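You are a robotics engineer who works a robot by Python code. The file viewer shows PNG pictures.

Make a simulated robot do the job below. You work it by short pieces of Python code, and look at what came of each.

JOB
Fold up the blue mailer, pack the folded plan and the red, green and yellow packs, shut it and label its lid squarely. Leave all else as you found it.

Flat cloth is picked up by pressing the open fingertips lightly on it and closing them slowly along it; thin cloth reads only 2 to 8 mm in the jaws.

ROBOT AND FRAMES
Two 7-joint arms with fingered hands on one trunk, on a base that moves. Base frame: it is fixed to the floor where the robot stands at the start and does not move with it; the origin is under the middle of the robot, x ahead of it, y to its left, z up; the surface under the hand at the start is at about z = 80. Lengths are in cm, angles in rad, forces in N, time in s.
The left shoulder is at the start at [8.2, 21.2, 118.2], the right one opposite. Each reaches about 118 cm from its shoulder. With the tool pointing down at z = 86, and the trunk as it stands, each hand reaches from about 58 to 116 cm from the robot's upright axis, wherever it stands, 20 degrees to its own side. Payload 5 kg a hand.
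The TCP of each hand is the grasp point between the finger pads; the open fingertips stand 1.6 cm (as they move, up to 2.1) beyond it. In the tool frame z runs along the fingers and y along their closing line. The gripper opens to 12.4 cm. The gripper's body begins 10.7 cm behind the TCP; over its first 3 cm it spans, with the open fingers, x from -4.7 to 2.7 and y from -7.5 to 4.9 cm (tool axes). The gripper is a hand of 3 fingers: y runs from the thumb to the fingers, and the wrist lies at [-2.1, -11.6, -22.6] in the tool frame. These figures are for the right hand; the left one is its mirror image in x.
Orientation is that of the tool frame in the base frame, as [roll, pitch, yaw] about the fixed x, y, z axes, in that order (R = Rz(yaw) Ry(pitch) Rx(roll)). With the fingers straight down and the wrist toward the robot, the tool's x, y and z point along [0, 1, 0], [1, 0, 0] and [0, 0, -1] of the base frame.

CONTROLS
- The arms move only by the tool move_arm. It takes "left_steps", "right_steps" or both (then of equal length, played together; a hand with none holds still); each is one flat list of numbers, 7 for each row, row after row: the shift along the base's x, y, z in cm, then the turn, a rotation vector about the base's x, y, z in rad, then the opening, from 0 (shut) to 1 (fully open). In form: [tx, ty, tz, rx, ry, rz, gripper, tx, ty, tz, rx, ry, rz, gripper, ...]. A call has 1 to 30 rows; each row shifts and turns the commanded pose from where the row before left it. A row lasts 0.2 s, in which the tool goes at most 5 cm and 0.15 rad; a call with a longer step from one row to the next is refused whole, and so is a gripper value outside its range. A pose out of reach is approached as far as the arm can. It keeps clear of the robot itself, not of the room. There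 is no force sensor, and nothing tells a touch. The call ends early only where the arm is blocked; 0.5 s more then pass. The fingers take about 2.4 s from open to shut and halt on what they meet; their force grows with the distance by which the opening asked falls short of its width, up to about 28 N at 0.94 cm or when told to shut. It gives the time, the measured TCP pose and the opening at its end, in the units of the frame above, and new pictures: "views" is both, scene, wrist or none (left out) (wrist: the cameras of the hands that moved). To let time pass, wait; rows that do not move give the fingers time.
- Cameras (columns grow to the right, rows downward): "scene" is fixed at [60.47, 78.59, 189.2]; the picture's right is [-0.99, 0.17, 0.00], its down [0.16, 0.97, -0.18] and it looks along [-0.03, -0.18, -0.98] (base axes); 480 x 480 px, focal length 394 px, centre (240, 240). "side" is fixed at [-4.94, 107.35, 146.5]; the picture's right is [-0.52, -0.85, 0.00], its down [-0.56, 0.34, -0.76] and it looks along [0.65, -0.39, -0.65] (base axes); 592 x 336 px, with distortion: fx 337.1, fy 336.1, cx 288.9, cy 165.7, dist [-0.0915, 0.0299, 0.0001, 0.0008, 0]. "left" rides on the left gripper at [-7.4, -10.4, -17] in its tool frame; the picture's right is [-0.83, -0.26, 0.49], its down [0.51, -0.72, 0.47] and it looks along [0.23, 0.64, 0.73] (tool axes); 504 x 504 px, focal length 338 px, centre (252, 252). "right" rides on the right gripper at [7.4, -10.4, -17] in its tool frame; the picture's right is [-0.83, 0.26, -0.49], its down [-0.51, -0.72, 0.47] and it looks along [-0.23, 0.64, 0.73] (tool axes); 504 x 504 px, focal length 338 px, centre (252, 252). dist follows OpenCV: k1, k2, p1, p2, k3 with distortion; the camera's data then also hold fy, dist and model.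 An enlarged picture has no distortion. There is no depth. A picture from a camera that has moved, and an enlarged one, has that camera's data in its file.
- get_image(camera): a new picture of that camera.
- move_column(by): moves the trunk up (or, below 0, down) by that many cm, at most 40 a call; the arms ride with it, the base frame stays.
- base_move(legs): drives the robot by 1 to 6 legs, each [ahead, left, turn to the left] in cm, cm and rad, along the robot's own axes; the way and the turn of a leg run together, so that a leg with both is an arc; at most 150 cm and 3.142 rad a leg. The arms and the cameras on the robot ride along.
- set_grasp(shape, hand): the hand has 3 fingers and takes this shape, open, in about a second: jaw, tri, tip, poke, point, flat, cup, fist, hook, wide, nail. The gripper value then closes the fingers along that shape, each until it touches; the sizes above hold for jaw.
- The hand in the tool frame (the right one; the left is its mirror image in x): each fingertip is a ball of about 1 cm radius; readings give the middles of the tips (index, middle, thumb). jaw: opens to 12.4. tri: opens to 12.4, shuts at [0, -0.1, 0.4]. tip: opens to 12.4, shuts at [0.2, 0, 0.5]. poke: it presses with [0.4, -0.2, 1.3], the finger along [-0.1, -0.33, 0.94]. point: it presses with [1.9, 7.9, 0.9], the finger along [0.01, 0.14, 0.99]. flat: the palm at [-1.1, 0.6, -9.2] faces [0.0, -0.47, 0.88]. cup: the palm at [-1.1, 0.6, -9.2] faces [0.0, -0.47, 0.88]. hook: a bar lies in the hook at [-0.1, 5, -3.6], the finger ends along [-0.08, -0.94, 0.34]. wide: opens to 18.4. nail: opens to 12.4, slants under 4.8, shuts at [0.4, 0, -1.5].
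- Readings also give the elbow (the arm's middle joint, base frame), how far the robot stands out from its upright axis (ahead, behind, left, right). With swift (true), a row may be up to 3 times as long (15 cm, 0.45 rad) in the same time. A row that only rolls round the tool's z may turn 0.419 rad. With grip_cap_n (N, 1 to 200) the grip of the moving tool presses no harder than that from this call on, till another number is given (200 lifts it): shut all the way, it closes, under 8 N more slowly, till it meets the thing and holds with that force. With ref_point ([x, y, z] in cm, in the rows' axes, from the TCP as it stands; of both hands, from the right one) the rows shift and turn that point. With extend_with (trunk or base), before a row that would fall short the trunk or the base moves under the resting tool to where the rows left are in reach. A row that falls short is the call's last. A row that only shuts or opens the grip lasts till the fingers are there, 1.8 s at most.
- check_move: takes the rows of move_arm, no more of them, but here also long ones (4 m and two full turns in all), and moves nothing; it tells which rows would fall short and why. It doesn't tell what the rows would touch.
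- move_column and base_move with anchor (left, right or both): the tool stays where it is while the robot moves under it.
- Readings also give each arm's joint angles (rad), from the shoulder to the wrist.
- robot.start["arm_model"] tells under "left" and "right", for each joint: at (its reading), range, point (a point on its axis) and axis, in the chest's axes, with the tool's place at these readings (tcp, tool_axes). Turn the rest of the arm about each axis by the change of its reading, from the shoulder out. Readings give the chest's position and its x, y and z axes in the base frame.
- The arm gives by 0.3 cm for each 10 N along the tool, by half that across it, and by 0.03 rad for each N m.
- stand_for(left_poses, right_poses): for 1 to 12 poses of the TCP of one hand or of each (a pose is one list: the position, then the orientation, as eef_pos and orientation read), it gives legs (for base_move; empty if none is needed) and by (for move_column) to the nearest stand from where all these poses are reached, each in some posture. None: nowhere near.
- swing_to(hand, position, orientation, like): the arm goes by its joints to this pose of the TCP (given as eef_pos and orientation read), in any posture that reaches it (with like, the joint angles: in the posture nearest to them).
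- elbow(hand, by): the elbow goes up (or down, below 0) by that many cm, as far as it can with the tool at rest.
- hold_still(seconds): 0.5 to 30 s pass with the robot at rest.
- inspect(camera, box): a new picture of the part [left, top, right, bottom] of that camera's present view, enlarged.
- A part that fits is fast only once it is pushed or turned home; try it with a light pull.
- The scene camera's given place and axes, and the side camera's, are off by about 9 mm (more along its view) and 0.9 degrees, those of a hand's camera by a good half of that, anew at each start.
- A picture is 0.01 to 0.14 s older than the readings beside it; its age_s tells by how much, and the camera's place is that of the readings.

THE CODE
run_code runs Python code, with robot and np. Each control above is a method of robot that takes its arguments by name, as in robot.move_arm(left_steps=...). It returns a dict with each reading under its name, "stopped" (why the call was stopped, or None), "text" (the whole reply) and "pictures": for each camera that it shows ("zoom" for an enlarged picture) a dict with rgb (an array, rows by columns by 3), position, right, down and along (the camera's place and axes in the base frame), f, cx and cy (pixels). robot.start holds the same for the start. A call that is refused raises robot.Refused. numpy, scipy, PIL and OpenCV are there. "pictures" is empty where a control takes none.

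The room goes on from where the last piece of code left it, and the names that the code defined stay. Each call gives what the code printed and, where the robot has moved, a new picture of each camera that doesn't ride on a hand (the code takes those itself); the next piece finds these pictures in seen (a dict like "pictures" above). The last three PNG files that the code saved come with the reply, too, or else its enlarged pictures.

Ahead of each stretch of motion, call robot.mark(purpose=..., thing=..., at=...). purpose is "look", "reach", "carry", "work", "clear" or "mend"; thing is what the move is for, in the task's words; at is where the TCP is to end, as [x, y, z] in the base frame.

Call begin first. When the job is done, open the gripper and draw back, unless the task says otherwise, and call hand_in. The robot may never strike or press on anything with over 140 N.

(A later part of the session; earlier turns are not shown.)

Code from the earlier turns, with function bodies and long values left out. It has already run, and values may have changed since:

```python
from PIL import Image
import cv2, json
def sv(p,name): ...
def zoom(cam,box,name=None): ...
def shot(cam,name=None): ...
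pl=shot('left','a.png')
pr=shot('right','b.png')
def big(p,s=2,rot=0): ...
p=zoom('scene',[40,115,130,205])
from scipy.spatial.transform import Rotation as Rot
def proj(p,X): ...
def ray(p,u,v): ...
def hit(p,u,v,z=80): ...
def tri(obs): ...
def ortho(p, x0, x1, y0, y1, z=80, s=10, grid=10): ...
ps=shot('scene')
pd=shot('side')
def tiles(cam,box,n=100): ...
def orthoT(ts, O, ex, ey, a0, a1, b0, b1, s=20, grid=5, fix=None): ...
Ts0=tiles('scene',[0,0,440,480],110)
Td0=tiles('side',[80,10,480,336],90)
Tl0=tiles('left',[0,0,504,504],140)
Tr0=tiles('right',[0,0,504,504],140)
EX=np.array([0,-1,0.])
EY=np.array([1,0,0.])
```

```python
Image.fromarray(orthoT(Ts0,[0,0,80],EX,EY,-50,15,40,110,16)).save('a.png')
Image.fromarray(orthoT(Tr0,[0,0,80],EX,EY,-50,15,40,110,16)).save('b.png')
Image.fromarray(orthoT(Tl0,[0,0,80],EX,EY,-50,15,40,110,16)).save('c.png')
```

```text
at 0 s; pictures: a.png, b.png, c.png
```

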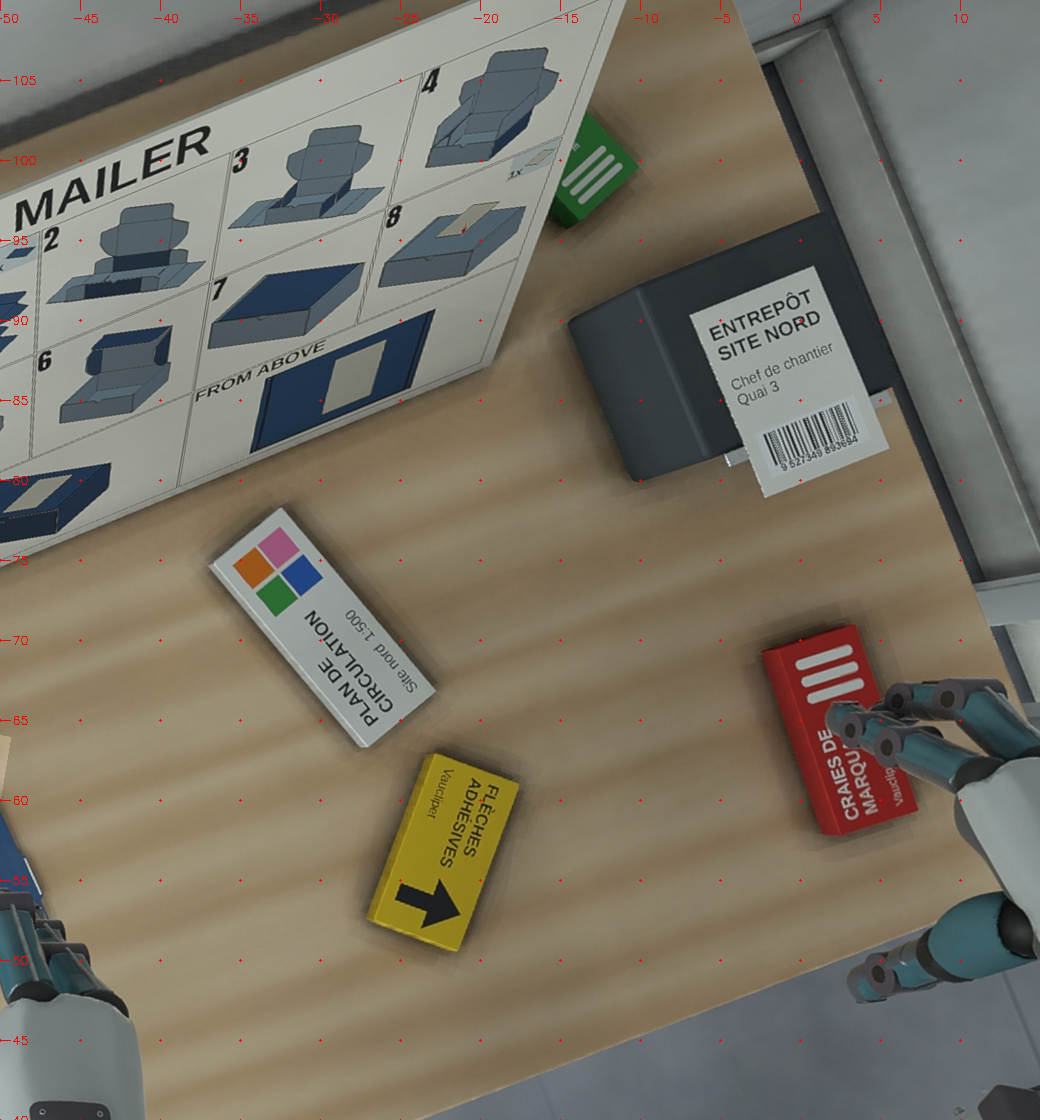

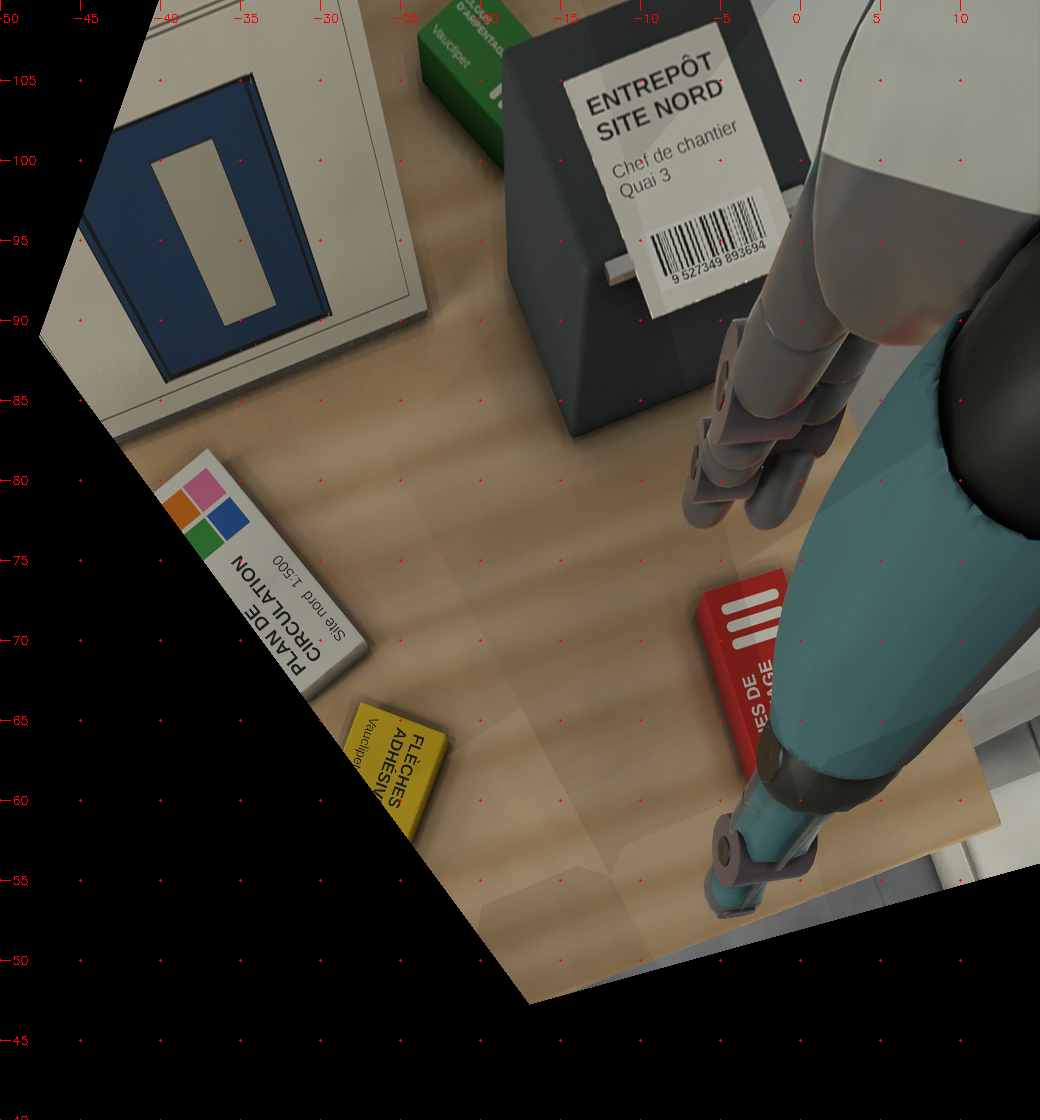

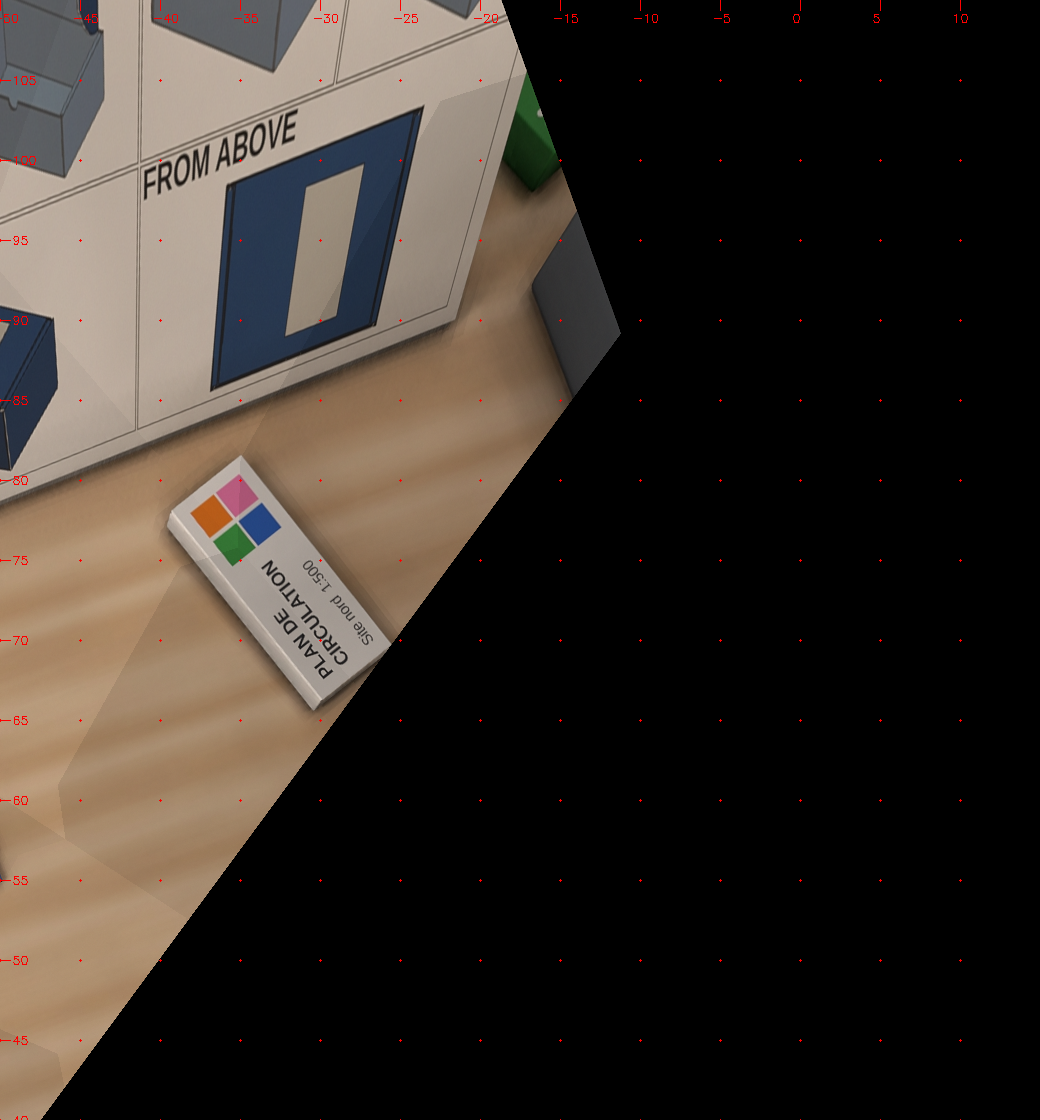

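```python
S=robot.start
def Rm(o): return Rot.from_euler('xyz',o).as_matrix()
def tips(r,h):
    return np.array(r[h+'_eef_pos'])+np.array(r[h+'_fingertips'])@Rm(r[h+'_orientation']).T
def ann(p,pts,rad=1.0,s=1):
    im=np.ascontiguousarray(np.array(big(p,s)))
    for X in pts:
        uv=proj(p,X)*s; d=(np.array(X)-p['position'])@p['along']
        cv2.circle(im,(int(round(uv[0])),int(round(uv[1]))),max(1,int(round(rad*p['f']/d*s))),(255,0,0),1)
    return im
zs=[zoom('scene',[215,170,295,250]),zoom('scene',[165,0,245,80])]
Image.fromarray(np.hstack([ann(zs[0],tips(S,'left')),ann(zs[1],tips(S,'right'))])).save('a.png')
zd=[zoom('side',[290,60,430,140]),zoom('side',[390,20,530,100])]
Image.fromarray(np.vstack([ann(zd[0],tips(S,'left'),s=2),ann(zd[1],tips(S,'right'),s=2)])).save('b.png')
Image.fromarray(np.hstack([ann(pl,tips(S,'left'),s=2),ann(pr,tips(S,'right'),s=2)])).save('c.png')
for z in zs: print(proj(z,tips(S,'left')),proj(z,tips(S,'right')))
```

```text
[[165.01764183 272.02076212]
 [177.48487671 335.36371799]
 [536.97530838 231.51073013]] [[-234.52846252 -642.40995222]
 [-240.68540973 -686.62125072]
 [  75.85095735 -710.13838308]]
[[ 465.01764183 1292.02076212]
 [ 477.48487671 1355.36371799]
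 [ 836.97530838 1251.51073013]] [[ 65.47153748 377.59004778]
 [ 59.31459027 333.37874928]
 [375.85095735 309.86161692]]
at 0 s; pictures: a.png, b.png
```

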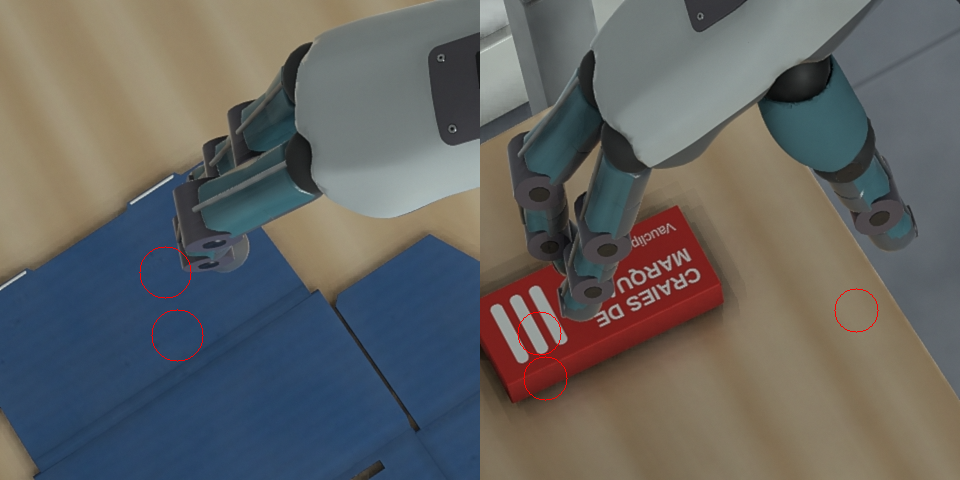

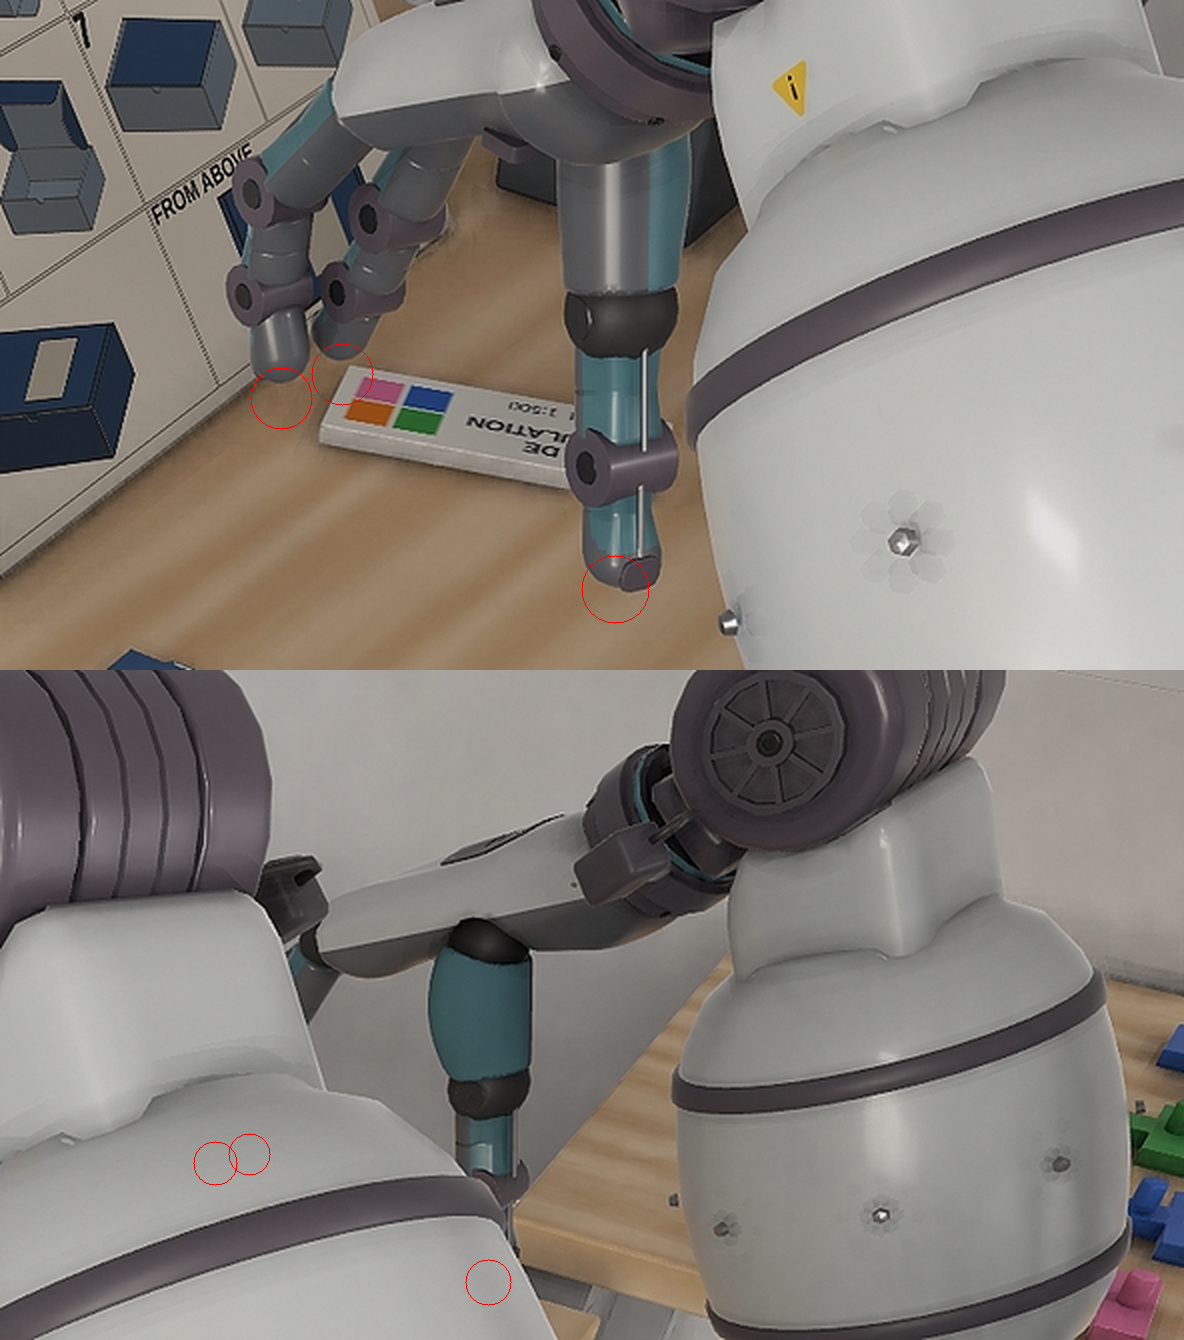

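View /workdir/runs/start0/c.png

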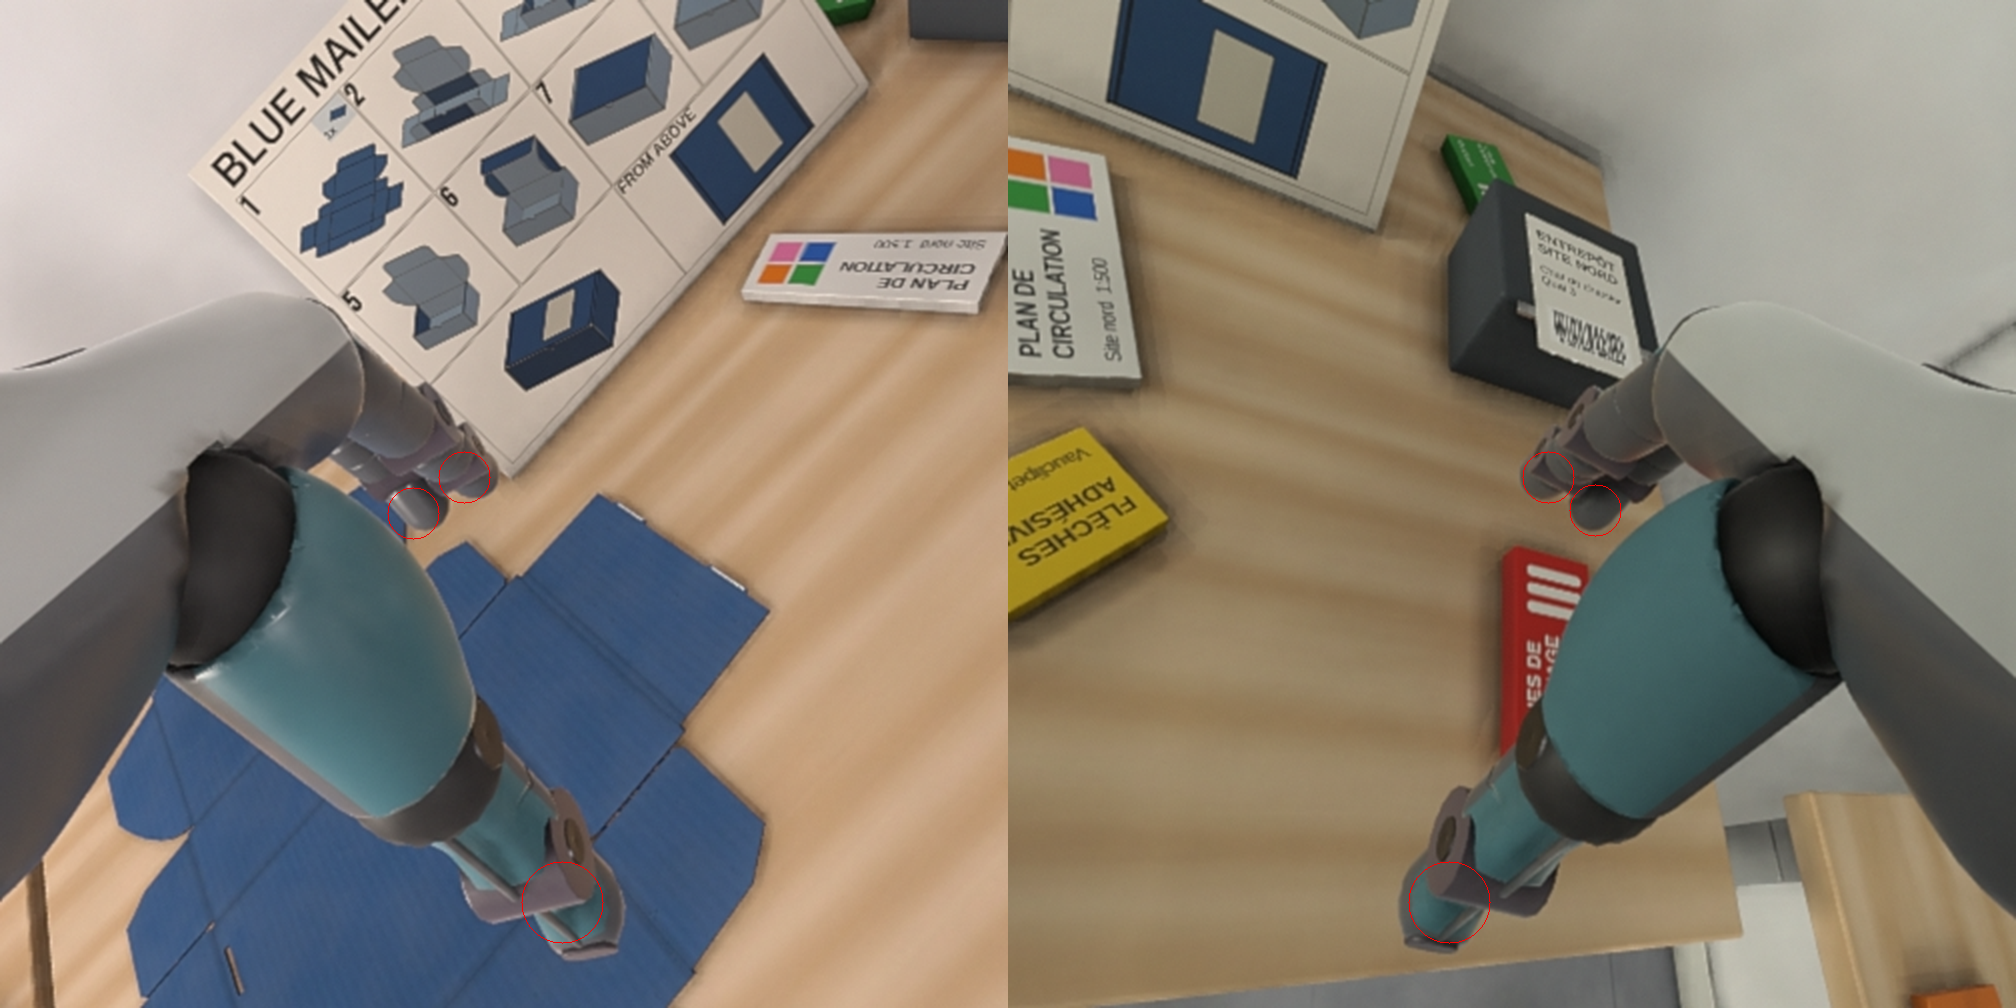

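```python
from scipy.optimize import least_squares
CAMS=['scene','side','left','right']
COR={c:np.zeros(6) for c in CAMS}
def Rc(p):
    M=np.stack([p['right'],p['down'],p['along']],1); U,_,V=np.linalg.svd(M); return U@V
def fixp(p,cam,cor=None):
    c=COR[cam] if cor is None else cor
    R=Rc(p); R2=R@Rot.from_rotvec(c[3:]).as_matrix()
    q=dict(p); q['position']=p['position']+R@c[:3]; q['right'],q['down'],q['along']=R2.T
    return q
OBS=[]; KNOWN={}; ONPL={}
def addX(cam,p,name,X,sig=0.0012):
    d=Rc(p).T@(np.array(X)-p['position']); OBS.append((cam,{k:p[k] for k in('position','right','down','along')},name,d/np.linalg.norm(d),sig))
def addpx(cam,p,name,u,v,sig=0.0012):
    addX(cam,p,name,p['position']+50*ray(p,u,v),sig)
P0={'scene':Ts0[0],'side':Td0[0],'left':Tl0[0],'right':Tr0[0]}
def ao(name,a0,b1,plane=None,**kw):
    for cam,(c,r) in kw.items():
        addX(cam,P0[cam],name,np.array([0,0,80])+(a0+c/16)*EX+(b1-r/16)*EY,{'scene':0.0008,'side':0.001}.get(cam,0.0015))
    if plane is not None: ONPL[name]=plane
A=(-110,95)
ao('Rin_far',*A,0.2,scene=(914,469),side=(880,388),left=(870,424))
ao('Rin_near',*A,0.2,side=(975,611),left=(962,642))
ao('Rout_far',*A,0.2,scene=(789,513),side=(750,433),left=(745,466))
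ao('Rout_near',*A,0.2,scene=(894,747),side=(856,678),left=(847,703))
ao('RFear',*A,0.2,scene=(923,838),side=(884,770),left=(872,794))
ao('RBear',*A,0.2,scene=(740,431),side=(700,348),left=(696,383))
ao('Lwing',*A,0.2,scene=(101,470),side=(38,389),left=(60,413))
ao('LBear',*A,0.2,scene=(171,685),side=(111,612),left=(128,630))
ao('Lslot',*A,0.2,scene=(347,776),side=(294,706),left=(302,723))
ao('Lin_far',*A,0.2,scene=(85,838),side=(22,770))
ao('Lin_near',*A,0.2,scene=(178,1053),side=(120,993))
ao('Rwing',*A,0.2,scene=(626,235),side=(585,141))
ao('FL',*A,0.2,scene=(471,1070),side=(419,1010))
ao('LFear',*A,0.2,scene=(351,1092),side=(297,1032))
ao('bdL',*A,None,scene=(835,370),side=(809,269),left=(788,312))
B=(-50,110)
ao('plan_c',*B,None,scene=(278,571),right=(204,514),left=(236,519))
ao('plan_p',*B,None,scene=(281,527),right=(207,468),left=(239,474))
ao('plan_b',*B,None,scene=(323,576),right=(250,521),left=(281,527))
ao('bdR',*B,None,scene=(481,360),right=(409,295),left=(447,306))
ao('fa1',*B,None,scene=(435,309),right=(252,73),left=(423,106))
ao('fa2',*B,None,scene=(250,453),right=(166,383),left=(211,391))
ao('lab_fl',*B,None,scene=(690,315),right=(564,82))
ao('lab_fr',*B,None,scene=(814,266),right=(717,22))
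ao('lab_nl',*B,None,scene=(765,497),right=(653,319))
ao('yel1',*B,None,scene=(437,754),right=(361,702))
ao('yel2',*B,None,scene=(520,784),right=(447,735))
ao('prn',*B,0,scene=(636,482),right=(574,437))
tl=tips(S,'left'); tr=tips(S,'right')
for i in range(3): KNOWN['tl%d'%i]=tl[i]; KNOWN['tr%d'%i]=tr[i]
addpx('scene',zs[0],'tl1',222,246,0.002)
addpx('scene',zs[1],'tr2',891-480,228,0.002); addpx('scene',zs[1],'tr0',582-480,299,0.003)
addpx('side',zd[0],'tl1',280/2,353/2,0.002); addpx('side',zd[0],'tl0',341/2,331/2,0.002); addpx('side',zd[0],'tl2',619/2,552/2,0.003)
addpx('left',pl,'tl0',470/2,473/2,0.004); addpx('left',pl,'tl1',421/2,506/2,0.004); addpx('left',pl,'tl2',580/2,903/2,0.012)
addpx('right',pr,'tr0',(1547-1008)/2,473/2,0.004); addpx('right',pr,'tr1',(1596-1008)/2,506/2,0.004); addpx('right',pr,'tr2',(1443-1008)/2,900/2,0.012)
ZT=80.; ZPRI=(80,1.0)
def bundle(verbose=True):
    global ZT,PTS
    names=sorted({o[2] for o in OBS if o[2] not in KNOWN})
    X0=[]
    for n in names:
        A_=np.zeros((3,3)); b=np.zeros(3)
        for cam,p,nn,d,s in OBS:
            if nn==n:
                q=fixp(p,cam); w=Rc(q)@d; M=np.eye(3)-np.outer(w,w); A_+=M; b+=M@q['position']
        if n in ONPL: A_[2,2]+=1; b[2]+=ZT+ONPL[n]
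        X0.append(np.linalg.solve(A_,b))
    x0=np.concatenate([np.concatenate([COR[c] for c in CAMS]),[ZT],np.ravel(X0)])
    pre=[(CAMS.index(cam),Rc(p),p['position'],n,d,s) for cam,p,n,d,s in OBS]
    idx={n:i for i,n in enumerate(names)}
    def f(x):
        res=[]; Xs=x[25:].reshape(-1,3); Rs=[Rot.from_rotvec(x[6*i+3:6*i+6]).as_matrix() for i in range(4)]
        for ci,R,pos,n,d,s in pre:
            X=KNOWN[n] if n in KNOWN else Xs[idx[n]]
            v=Rs[ci].T@(R.T@(X-pos)-x[6*ci:6*ci+3]); res.append((v/np.linalg.norm(v)-d)/s)
        for i,c in enumerate(CAMS):
            k=1 if i<2 else 0.55
            res.append(x[6*i:6*i+6]/(k*np.array([.6,.6,1.0,.012,.012,.012])))
        res.append([(Xs[idx[n],2]-x[24]-h)/0.04 for n,h in ONPL.items() if n in idx]); res.append([(x[24]-ZPRI[0])/ZPRI[1]])
        return np.concatenate(res)
    r=least_squares(f,x0,loss='soft_l1',f_scale=2.0,x_scale='jac')
    for i,c in enumerate(CAMS): COR[c]=r.x[6*i:6*i+6]
    ZT=r.x[24]; PTS={n:r.x[25+3*i:28+3*i] for i,n in enumerate(names)}
    if verbose:
        np.set_printoptions(precision=3,suppress=True,linewidth=160)
        print('ZT',ZT,'sd',np.sqrt(np.linalg.inv(r.jac.T@r.jac)[24,24])); 
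        for c in CAMS: print(c,COR[c])
        e=np.linalg.norm(f(r.x)[:3*len(OBS)].reshape(-1,3),axis=1)
        print('rms',np.sqrt((e**2).mean()),[(o[0],o[2],round(v,1)) for o,v in zip(OBS,e) if v>2])
bundle()
for n,v in PTS.items(): print(n,v)
```

```text
ZT 79.91867894317446 sd 0.16793150690352132
scene [-0.563  0.994 -0.639 -0.025 -0.014  0.007]
side [-0.11   0.296  1.153 -0.01   0.004 -0.001]
left [-0.086 -0.058  0.039 -0.009 -0.01  -0.004]
right [ 0.043  0.029  0.143 -0.006 -0.001 -0.001]
rms 0.46333622332571406 []
FL [30.976 84.107 80.113]
LBear [ 55.089 102.876  80.117]
LFear [29.63  91.584 80.12 ]
Lin_far [ 45.515 108.325  80.125]
Lin_near [ 32.037 102.41   80.12 ]
Lslot [49.361 91.771 80.12 ]
Lwing [ 68.631 107.294  80.113]
RBear [70.829 67.134 80.123]
RFear [45.348 55.881 80.118]
Rin_far [68.373 56.262 80.12 ]
Rin_near [54.871 50.385 80.119]
Rout_far [65.694 64.064 80.119]
Rout_near [51.001 57.551 80.105]
Rwing [83.213 74.142 80.119]
bdL [74.493 61.232 80.977]
bdR [89.67  23.878 80.953]
fa1 [91.121 29.647 87.243]
fa2 [83.998 38.184 81.302]
lab_fl [90.554 15.074 87.355]
lab_fr [93.327  7.951 87.358]
lab_nl [79.947 10.86  87.123]
plan_b [76.429 33.601 80.726]
plan_c [76.799 36.36  80.781]
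plan_p [79.546 36.172 80.781]
prn [82.314 13.944 79.927]
yel1 [65.387 26.864 80.962]
yel2 [63.511 21.74  80.757]
at 0 s; pictures: none, as the robot has not moved
```

```python
FX={c:(lambda p,c=c: fixp(p,c)) for c in CAMS}
d=(PTS['Rin_far']+PTS['Rin_near']-PTS['Lin_far']-PTS['Lin_near'])[:2]
th=np.arctan2(d[1],d[0])+np.pi/2; print(np.degrees(th))
O=(PTS['Rin_far']+PTS['Rin_near']+PTS['Lin_far']+PTS['Lin_near'])/4; print(O)
def setframe(o,t):
    global BO,BT,BU,BV,BR
    BO=np.array([o[0],o[1],79.92]); BT=t
    BV=np.array([np.cos(t),np.sin(t),0]); BU=np.array([np.sin(t),-np.cos(t),0]); BR=np.stack([BU,BV,[0,0,1]],1)
setframe(O,th)
def W(u,v=None,h=None):
    x=np.array(u if v is None else [u,v,h],float); return BO+x@BR.T
def Bx(X): return (np.array(X)-BO)@BR
Image.fromarray(orthoT(Ts0,W(0,0,.2),BU,BV,-34,34,-26,46,20,fix=FX['scene'])).save('a.png')
Image.fromarray(orthoT(Td0,W(0,0,.2),BU,BV,-34,34,-26,46,20,fix=FX['side'])).save('b.png')
```

```text
23.70002318166681
[50.199 79.346 80.121]
at 0 s; pictures: a.png, b.png
```

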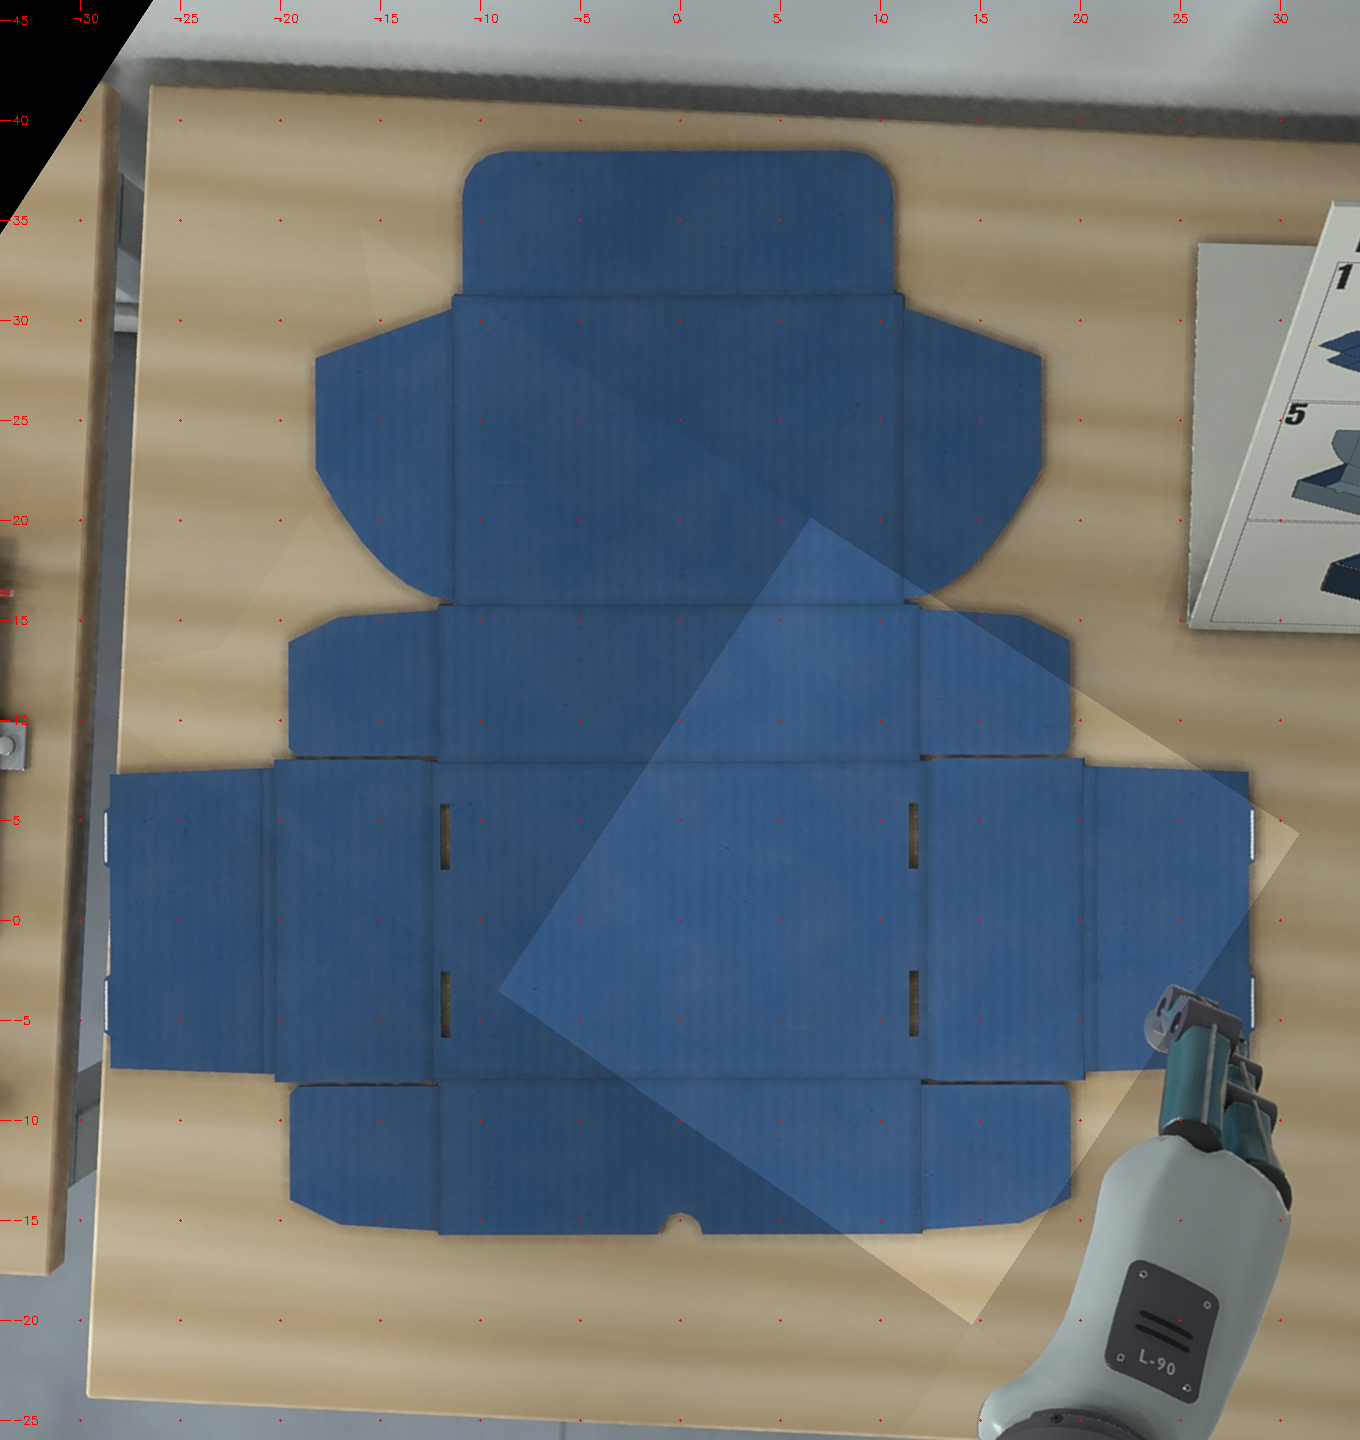

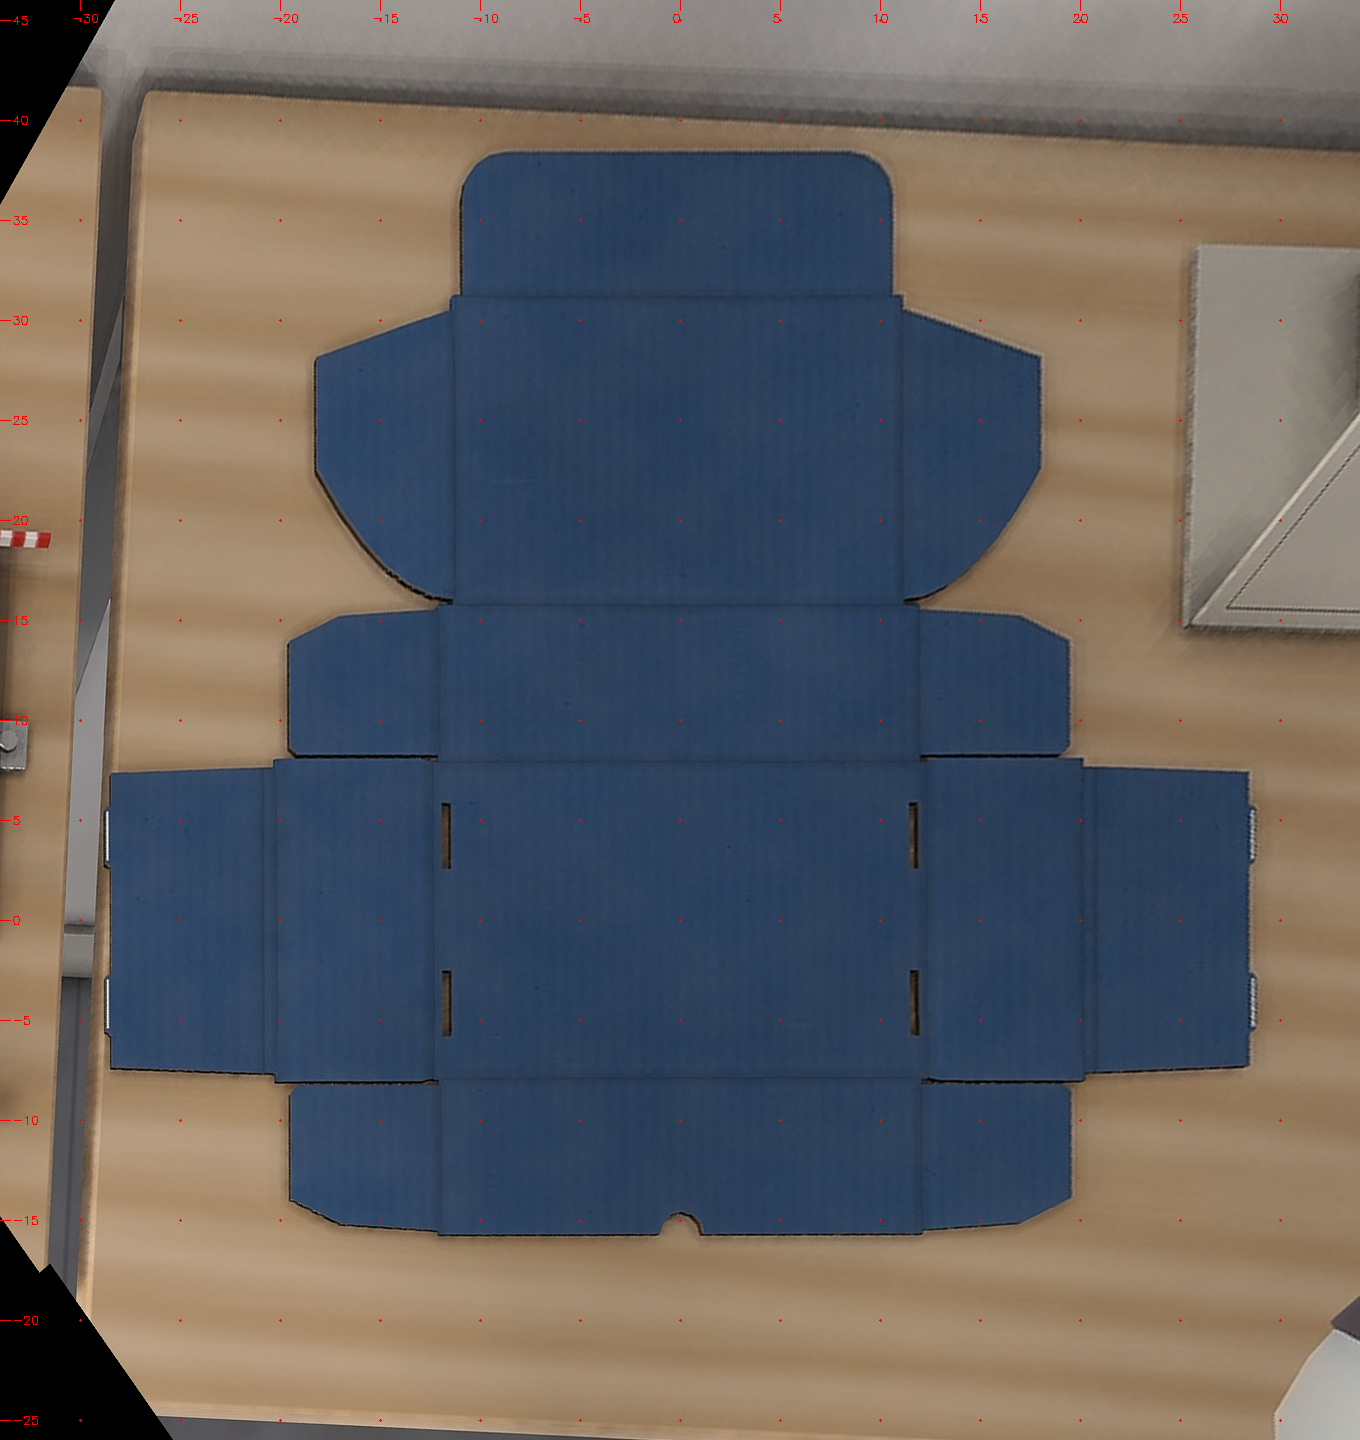

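```python
np.set_printoptions(precision=2,suppress=True,linewidth=170)
AM=robot.start['arm_model']
LAST=robot.start
def st(r=None):
    r=r or LAST
    for h in('left','right'):
        print(h[0],'tcpB',Bx(r[h+'_eef_pos']),'gap',r[h+'_finger_gap'],r[h+'_shape'],'q',np.array(r[h+'_joint angles']),'elbB',Bx(r[h+'_elbow']))
        print('   tipsB',Bx(tips(r,h)).round(2).tolist())
    print('t',r['time_s'],'stopped',r['stopped'],'trunk',r['trunk travel left (down, up)'],'base',r['robot x, y, heading'])
robot.mark(purpose='reach',thing='blue mailer',at=W(5,-17,12).tolist())
LAST=robot.move_column(by=13,anchor='both'); print(LAST['text'])
```

```text
time_s: 2.6
left_eef_pos: [49.0, 57.88, 101.18]
left_orientation: [-3.139, 0.0, 1.571]
left_finger_gap: 12.36
left_shape: jaw
left_fingertips: [[-0.86, 7.15, 0.44], [1.65, 7.09, 0.55], [-0.01, -7.2, 0.21]]
left_joint angles: [0.061, 0.824, 0.668, 2.112, 1.007, -1.497, 0.017]
left_elbow: [-0.8, 57.73, 101.54]
right_eef_pos: [59.28, 9.28, 92.88]
right_orientation: [-3.141, -0.003, 1.571]
right_finger_gap: 12.39
right_shape: jaw
right_fingertips: [[0.79, 7.2, 0.39], [-1.56, 7.18, 0.52], [-0.12, -7.18, 0.18]]
right_joint angles: [0.506, -0.276, -0.483, 2.04, -0.443, -1.71, 0.281]
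right_elbow: [15.97, -6.63, 87.98]
trunk travel left (down, up): [-50.6, 5.8]
robot x, y, heading: [0.34, 0.01, 0.003]
stands out: [69.0, 26.0, 68.0, 29.3]
chest position: [2.66, -0.07, 132.68]
chest axes: [[0.9479, 0.0, -0.3184], [0.0, 1.0, 0.0], [0.3184, 0.0, 0.9479]]
at 3 s; pictures: scene, side
```

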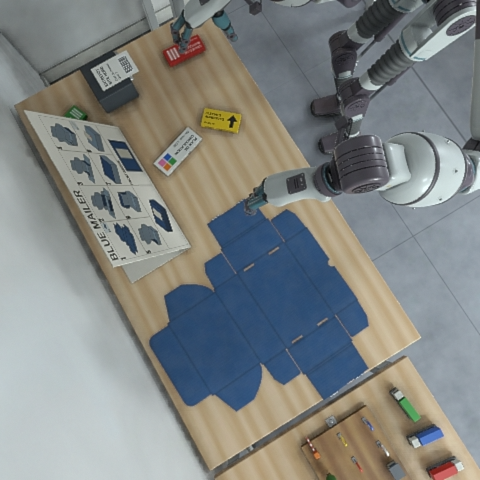

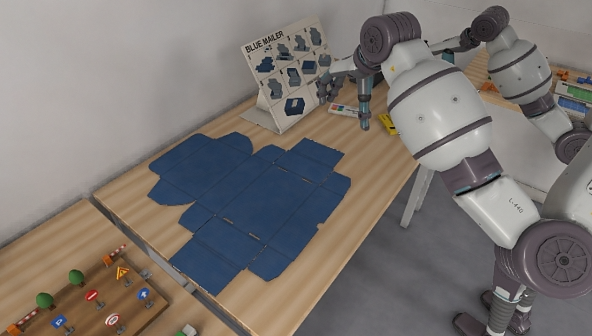

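```python
def rv(a,t):
    a=np.array(a,float); a/=np.linalg.norm(a); K=np.array([[0,-a[2],a[1]],[a[2],0,-a[0]],[-a[1],a[0],0]])
    return np.eye(3)+np.sin(t)*K+(1-np.cos(t))*K@K
def chest(r): return np.array(r['chest position']),np.array(r['chest axes']).T
def fk(h,q,ch):
    m=AM[h]; R=np.eye(3); t=np.zeros(3); pts=[]; axs=[]
    for i in range(7):
        p=np.array(m['point'][i]); a=np.array(m['axis'][i]); pts.append(R@p+t); axs.append(R@a)
        Ri=rv(a,q[i]-m['at'][i]); t=t+R@(p-Ri@p); R=R@Ri
    c,C=ch
    return c+C@(R@np.array(m['tcp'])+t), C@R@np.array(m['tool_axes']).T, c+np.array(pts)@C.T, np.array(axs)@C.T
for h in('left','right'):
    p,R,pts,_=fk(h,LAST[h+'_joint angles'],chest(LAST)); print(p,LAST[h+'_eef_pos'],pts[3],LAST[h+'_elbow'],(pts[5]-p)@R)
def ik(h,p,R,q0,ch,n=60):
    q=np.array(q0,float); lo,hi=np.array(AM[h]['range']).T
    for _ in range(n):
        pp,RR,pts,ax=fk(h,q,ch)
        e=np.concatenate([(p-pp)/25,Rot.from_matrix(R@RR.T).as_rotvec()])
        if np.linalg.norm(e)<2e-3: break
        J=np.vstack([np.cross(ax,pp-pts).T/25,ax.T]); w=np.ones(7)
        for _ in range(3):
            Jw=J*w; dq=w*(Jw.T@np.linalg.solve(Jw@Jw.T+0.003*np.eye(6),e))
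            bad=((q>=hi-1e-6)&(dq>0))|((q<=lo+1e-6)&(dq<0))
            if not bad.any(): break
            w[bad]=0
        q=np.clip(q+dq*min(1,0.25/np.abs(dq).max()),lo,hi)
    return q,np.linalg.norm(e),pts
# orientation in box frame: az = direction (deg, ccw from +v) of tool y's horizontal part; tilt>0 swings tool z toward +y; side>0 swings tool z toward +x
def ori(az=0,tilt=0,side=0):
    R0=np.array([[-1,0,0],[0,1,0],[0,0,-1.]]).T
    return BR@rv([0,0,1],np.radians(az))@R0@rv([1,0,0],-np.radians(tilt))@rv([0,1,0],np.radians(side))
print(ori(0,0).T, ori(0,30).T@BR)
def chest_at(u,v,hd=0):
    c,C=chest(LAST); x,y,t=LAST['robot x, y, heading']; Rz=rv([0,0,1],BT+hd-t)
    b=W(u,v,0); b[2]=0
    return b+Rz@(c-[x,y,0]),Rz@C
tests=[('right',(4,-16,1),(0,30)),('right',(28,0,1),(90,30)),('left',(-28,0,1),(-90,30)),('left',(-12,33,1),(-90,30)),('left',(-18,24,1),(-60,30)),('left',(0,0,1),(-45,0)),('right',(0,0,1),(45,0)),('right',(19,12,1),(80,30)),('right',(0,25,25),(0,30))]
for V in(-68,-74,-80):
    ch=chest_at(0,V); print(V)
    for h,p,o in tests:
        q0=np.array([0.3,0.5,0.4,1.8,0.8,-1.4,0]) if h=='left' else np.array([0.3,0.5,0.4,1.8,0.8,-1.4,0])
        q,e,pts=ik(h,W(p),ori(*o),q0,ch); print('  ',h,p,o,'err %.3f'%e,q,'elb',Bx(pts[3]).round(0),'wr',Bx(pts[5]).round(0))
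```

```text
[ 49.03  57.85 101.15] [49.0, 57.88, 101.18] [ -0.75  57.72 101.51] [-0.8, 57.73, 101.54] [  2.14 -11.58 -22.55]
[59.33  9.25 92.77] [59.28, 9.28, 92.88] [15.93 -6.61 87.8 ] [15.97, -6.63, 87.98] [ -2.14 -11.57 -22.54]
[[-0.4   0.92  0.  ]
 [ 0.92  0.4   0.  ]
 [ 0.    0.   -1.  ]] [[-1.    0.    0.  ]
 [-0.    0.87  0.5 ]
 [ 0.    0.5  -0.87]]
-68
   right (4, -16, 1) (0, 30) err 0.000 [-0.14 -0.25 -0.23  2.2  -0.38 -0.6   0.05] elb [  9. -81.   9.] wr [  6. -37.  15.]
   right (28, 0, 1) (90, 30) err 0.000 [ 0.78  0.45 -0.05  1.16  1.6  -1.72 -1.56] elb [ 42. -42.  15.] wr [49.  2. 15.]
   left (-28, 0, 1) (-90, 30) err 0.000 [ 0.78  0.45 -0.04  1.16  1.6  -1.72 -1.56] elb [-42. -42.  15.] wr [-49.   2.  15.]
   left (-12, 33, 1) (-90, 30) err 0.468 [ 1.48  0.11 -0.19  0.11  1.37 -1.41 -1.92] elb [-27. -21.  31.] wr [-30.  22.  20.]
   left (-18, 24, 1) (-60, 30) err 0.002 [ 1.11  0.23 -0.09  0.71  1.39 -1.17 -1.48] elb [-32. -28.  22.] wr [-38.  15.  15.]
   left (0, 0, 1) (-45, 0) err 0.000 [ 0.69  0.2  -0.44  1.74  0.52 -1.35 -0.26] elb [-29. -44.   9.] wr [-10.  -7.  24.]
   right (0, 0, 1) (45, 0) err 0.000 [ 0.69  0.19 -0.45  1.74  0.52 -1.35 -0.26] elb [ 29. -44.   9.] wr [10. -7. 24.]
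   right (19, 12, 1) (80, 30) err 0.002 [ 0.97  0.31 -0.12  0.94  1.48 -1.49 -1.53] elb [ 35. -34.  18.] wr [40. 10. 15.]
   right (0, 25, 25) (0, 30) err 0.000 [ 1.   -0.03 -0.38  1.53 -0.23 -1.08  0.43] elb [ 18. -31.  17.] wr [ 2.  4. 39.]
-74
   right (4, -16, 1) (0, 30) err 0.000 [ 0.01 -0.22 -0.21  2.11 -0.38 -0.66  0.1 ] elb [ 10. -81.   7.] wr [  6. -37.  15.]
   right (28, 0, 1) (90, 30) err 0.000 [ 0.96  0.41 -0.1   0.91  1.55 -1.73 -1.66] elb [ 40. -41.  19.] wr [49.  2. 15.]
   left (-28, 0, 1) (-90, 30) err 0.000 [ 0.95  0.42 -0.09  0.91  1.55 -1.73 -1.66] elb [-40. -41.  19.] wr [-49.   2.  15.]
   left (-12, 33, 1) (-90, 30) err 0.676 [ 1.53  0.1  -0.16  0.03  1.32 -1.39 -1.93] elb [-26. -26.  33.] wr [-29.  17.  21.]
   left (-18, 24, 1) (-60, 30) err 0.082 [ 1.43  0.18 -0.1   0.11  1.46 -1.11 -1.79] elb [-30. -29.  29.] wr [-36.  13.  16.]
   left (0, 0, 1) (-45, 0) err 0.000 [ 0.8   0.18 -0.44  1.57  0.56 -1.31 -0.31] elb [-28. -45.  11.] wr [-10.  -7.  24.]
   right (0, 0, 1) (45, 0) err 0.000 [ 0.8   0.17 -0.45  1.57  0.56 -1.31 -0.31] elb [ 28. -45.  11.] wr [10. -7. 24.]
   right (19, 12, 1) (80, 30) err 0.000 [ 1.2   0.25 -0.14  0.54  1.45 -1.49 -1.7 ] elb [ 33. -32.  25.] wr [40. 10. 15.]
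   right (0, 25, 25) (0, 30) err 0.000 [ 1.11 -0.05 -0.36  1.32 -0.21 -0.98  0.44] elb [ 18. -34.  21.] wr [ 2.  4. 39.]
-80
   right (4, -16, 1) (0, 30) err 0.001 [ 0.15 -0.2  -0.2   2.   -0.38 -0.7   0.15] elb [ 11. -80.   5.] wr [  6. -37.  15.]
   right (28, 0, 1) (90, 30) err 0.001 [ 1.2   0.36 -0.15  0.5   1.48 -1.72 -1.83] elb [ 38. -39.  26.] wr [49.  2. 15.]
   left (-28, 0, 1) (-90, 30) err 0.001 [ 1.19  0.37 -0.15  0.51  1.48 -1.72 -1.83] elb [-38. -39.  26.] wr [-49.   2.  15.]
   left (-12, 33, 1) (-90, 30) err 0.867 [ 1.55  0.08 -0.15  0.03  1.29 -1.34 -1.91] elb [-25. -32.  34.] wr [-28.  11.  22.]
   left (-18, 24, 1) (-60, 30) err 0.296 [ 1.48  0.14 -0.06  0.03  1.41 -1.07 -1.81] elb [-28. -33.  31.] wr [-34.   9.  17.]
   left (0, 0, 1) (-45, 0) err 0.001 [ 0.91  0.14 -0.45  1.38  0.6  -1.25 -0.36] elb [-26. -47.  14.] wr [-10.  -7.  24.]
   right (0, 0, 1) (45, 0) err 0.001 [ 0.91  0.14 -0.45  1.37  0.59 -1.25 -0.36] elb [ 26. -47.  14.] wr [10. -7. 24.]
   right (19, 12, 1) (80, 30) err 0.132 [ 1.35  0.21 -0.14  0.28  1.41 -1.45 -1.82] elb [ 30. -32.  36.] wr [39.  7. 16.]
   right (0, 25, 25) (0, 30) err 0.000 [ 1.24 -0.08 -0.35  1.07 -0.21 -0.86  0.46] elb [ 16. -36.  26.] wr [ 2.  4. 39.]
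at 3 s; pictures: none, as the robot has not moved
```

```python
def leg_to(u,v,hd=0):
    x,y,t=LAST['robot x, y, heading']; g=W(u,v,0)[:2]; ph=BT+hd-t
    d=rv([0,0,1],-t)[:2,:2]@(g-[x,y])
    if abs(ph)>1e-3:
        M=np.array([[np.sin(ph),-(1-np.cos(ph))],[1-np.cos(ph),np.sin(ph)]])/ph; d=np.linalg.solve(M,d)
    return [float(d[0]),float(d[1]),float(ph)]
lg=leg_to(0,-68); print(lg,W(0,-68,0))
LAST=robot.base_move(legs=[lg]); st(); print(Bx(LAST['robot x, y, heading'][:2]+[80]))
```

```text
[-1.3922435915687623, 53.821947858618834, 0.41064343731906805] [-12.07  52.01  79.92]
l tcpB [-57.59 -18.15  21.46] gap 12.36 jaw q [ 0.06  0.83  0.67  2.11  1.01 -1.5   0.02] elbB [-58.13 -67.93  21.67]
   tipsB [[-56.63, -11.02, 21.02], [-59.14, -11.04, 20.91], [-57.67, -25.35, 21.25]]
r tcpB [-8.94 -8.42 13.06] gap 12.39 jaw q [ 0.51 -0.28 -0.48  2.04 -0.44 -1.71  0.28] elbB [  6.45 -52.13   7.74]
   tipsB [[-9.64, -1.21, 12.68], [-7.29, -1.25, 12.55], [-8.91, -15.6, 12.87]]
t 8.4 stopped None trunk [-50.6, 5.7] base [-11.93, 52.01, 0.401]
[  0.06 -67.88   0.08]
at 8 s; pictures: scene, side
```

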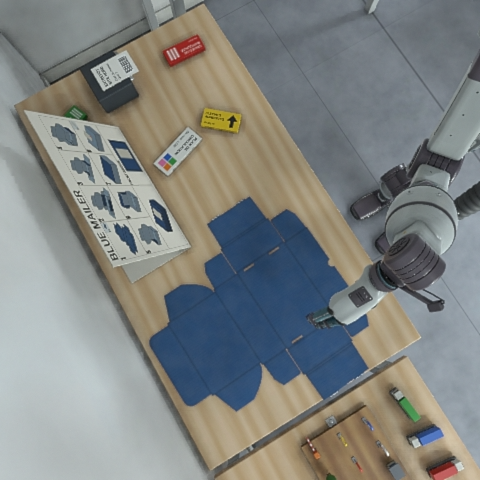

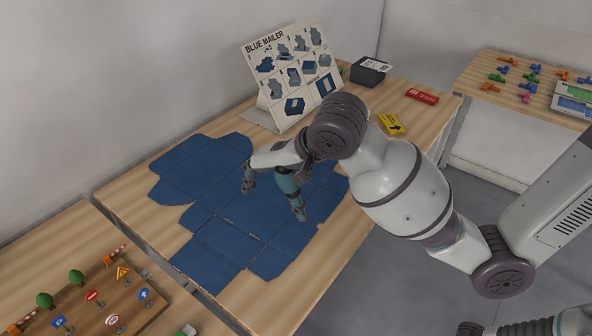

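```python
LAST=robot.set_grasp(shape='nail',hand='right'); print(LAST['right_fingertips'],LAST['right_finger_gap'],LAST['right_eef_pos'])
p=zoom('side',[220,135,340,225]); Image.fromarray(ann(fixp(p,'side'),tips(LAST,'right'),s=2)).save('a.png')
pr=shot('right'); pl=shot('left')
Image.fromarray(np.hstack([pl['rgb'],pr['rgb']])).save('b.png')
Ts1=tiles('scene',[0,0,440,480],110); Td1=tiles('side',[80,10,480,336],90); Tr1=tiles('right',[0,0,504,504],140); Tl1=tiles('left',[0,0,504,504],140); R1=LAST
```

```text
[[0.11, 6.68, 0.45], [-1.3, -0.42, -5.09], [-0.12, -7.18, 0.18]] 11.92 [38.87, 84.16, 92.99]
at 9 s; pictures: scene, side, a.png, b.png
```

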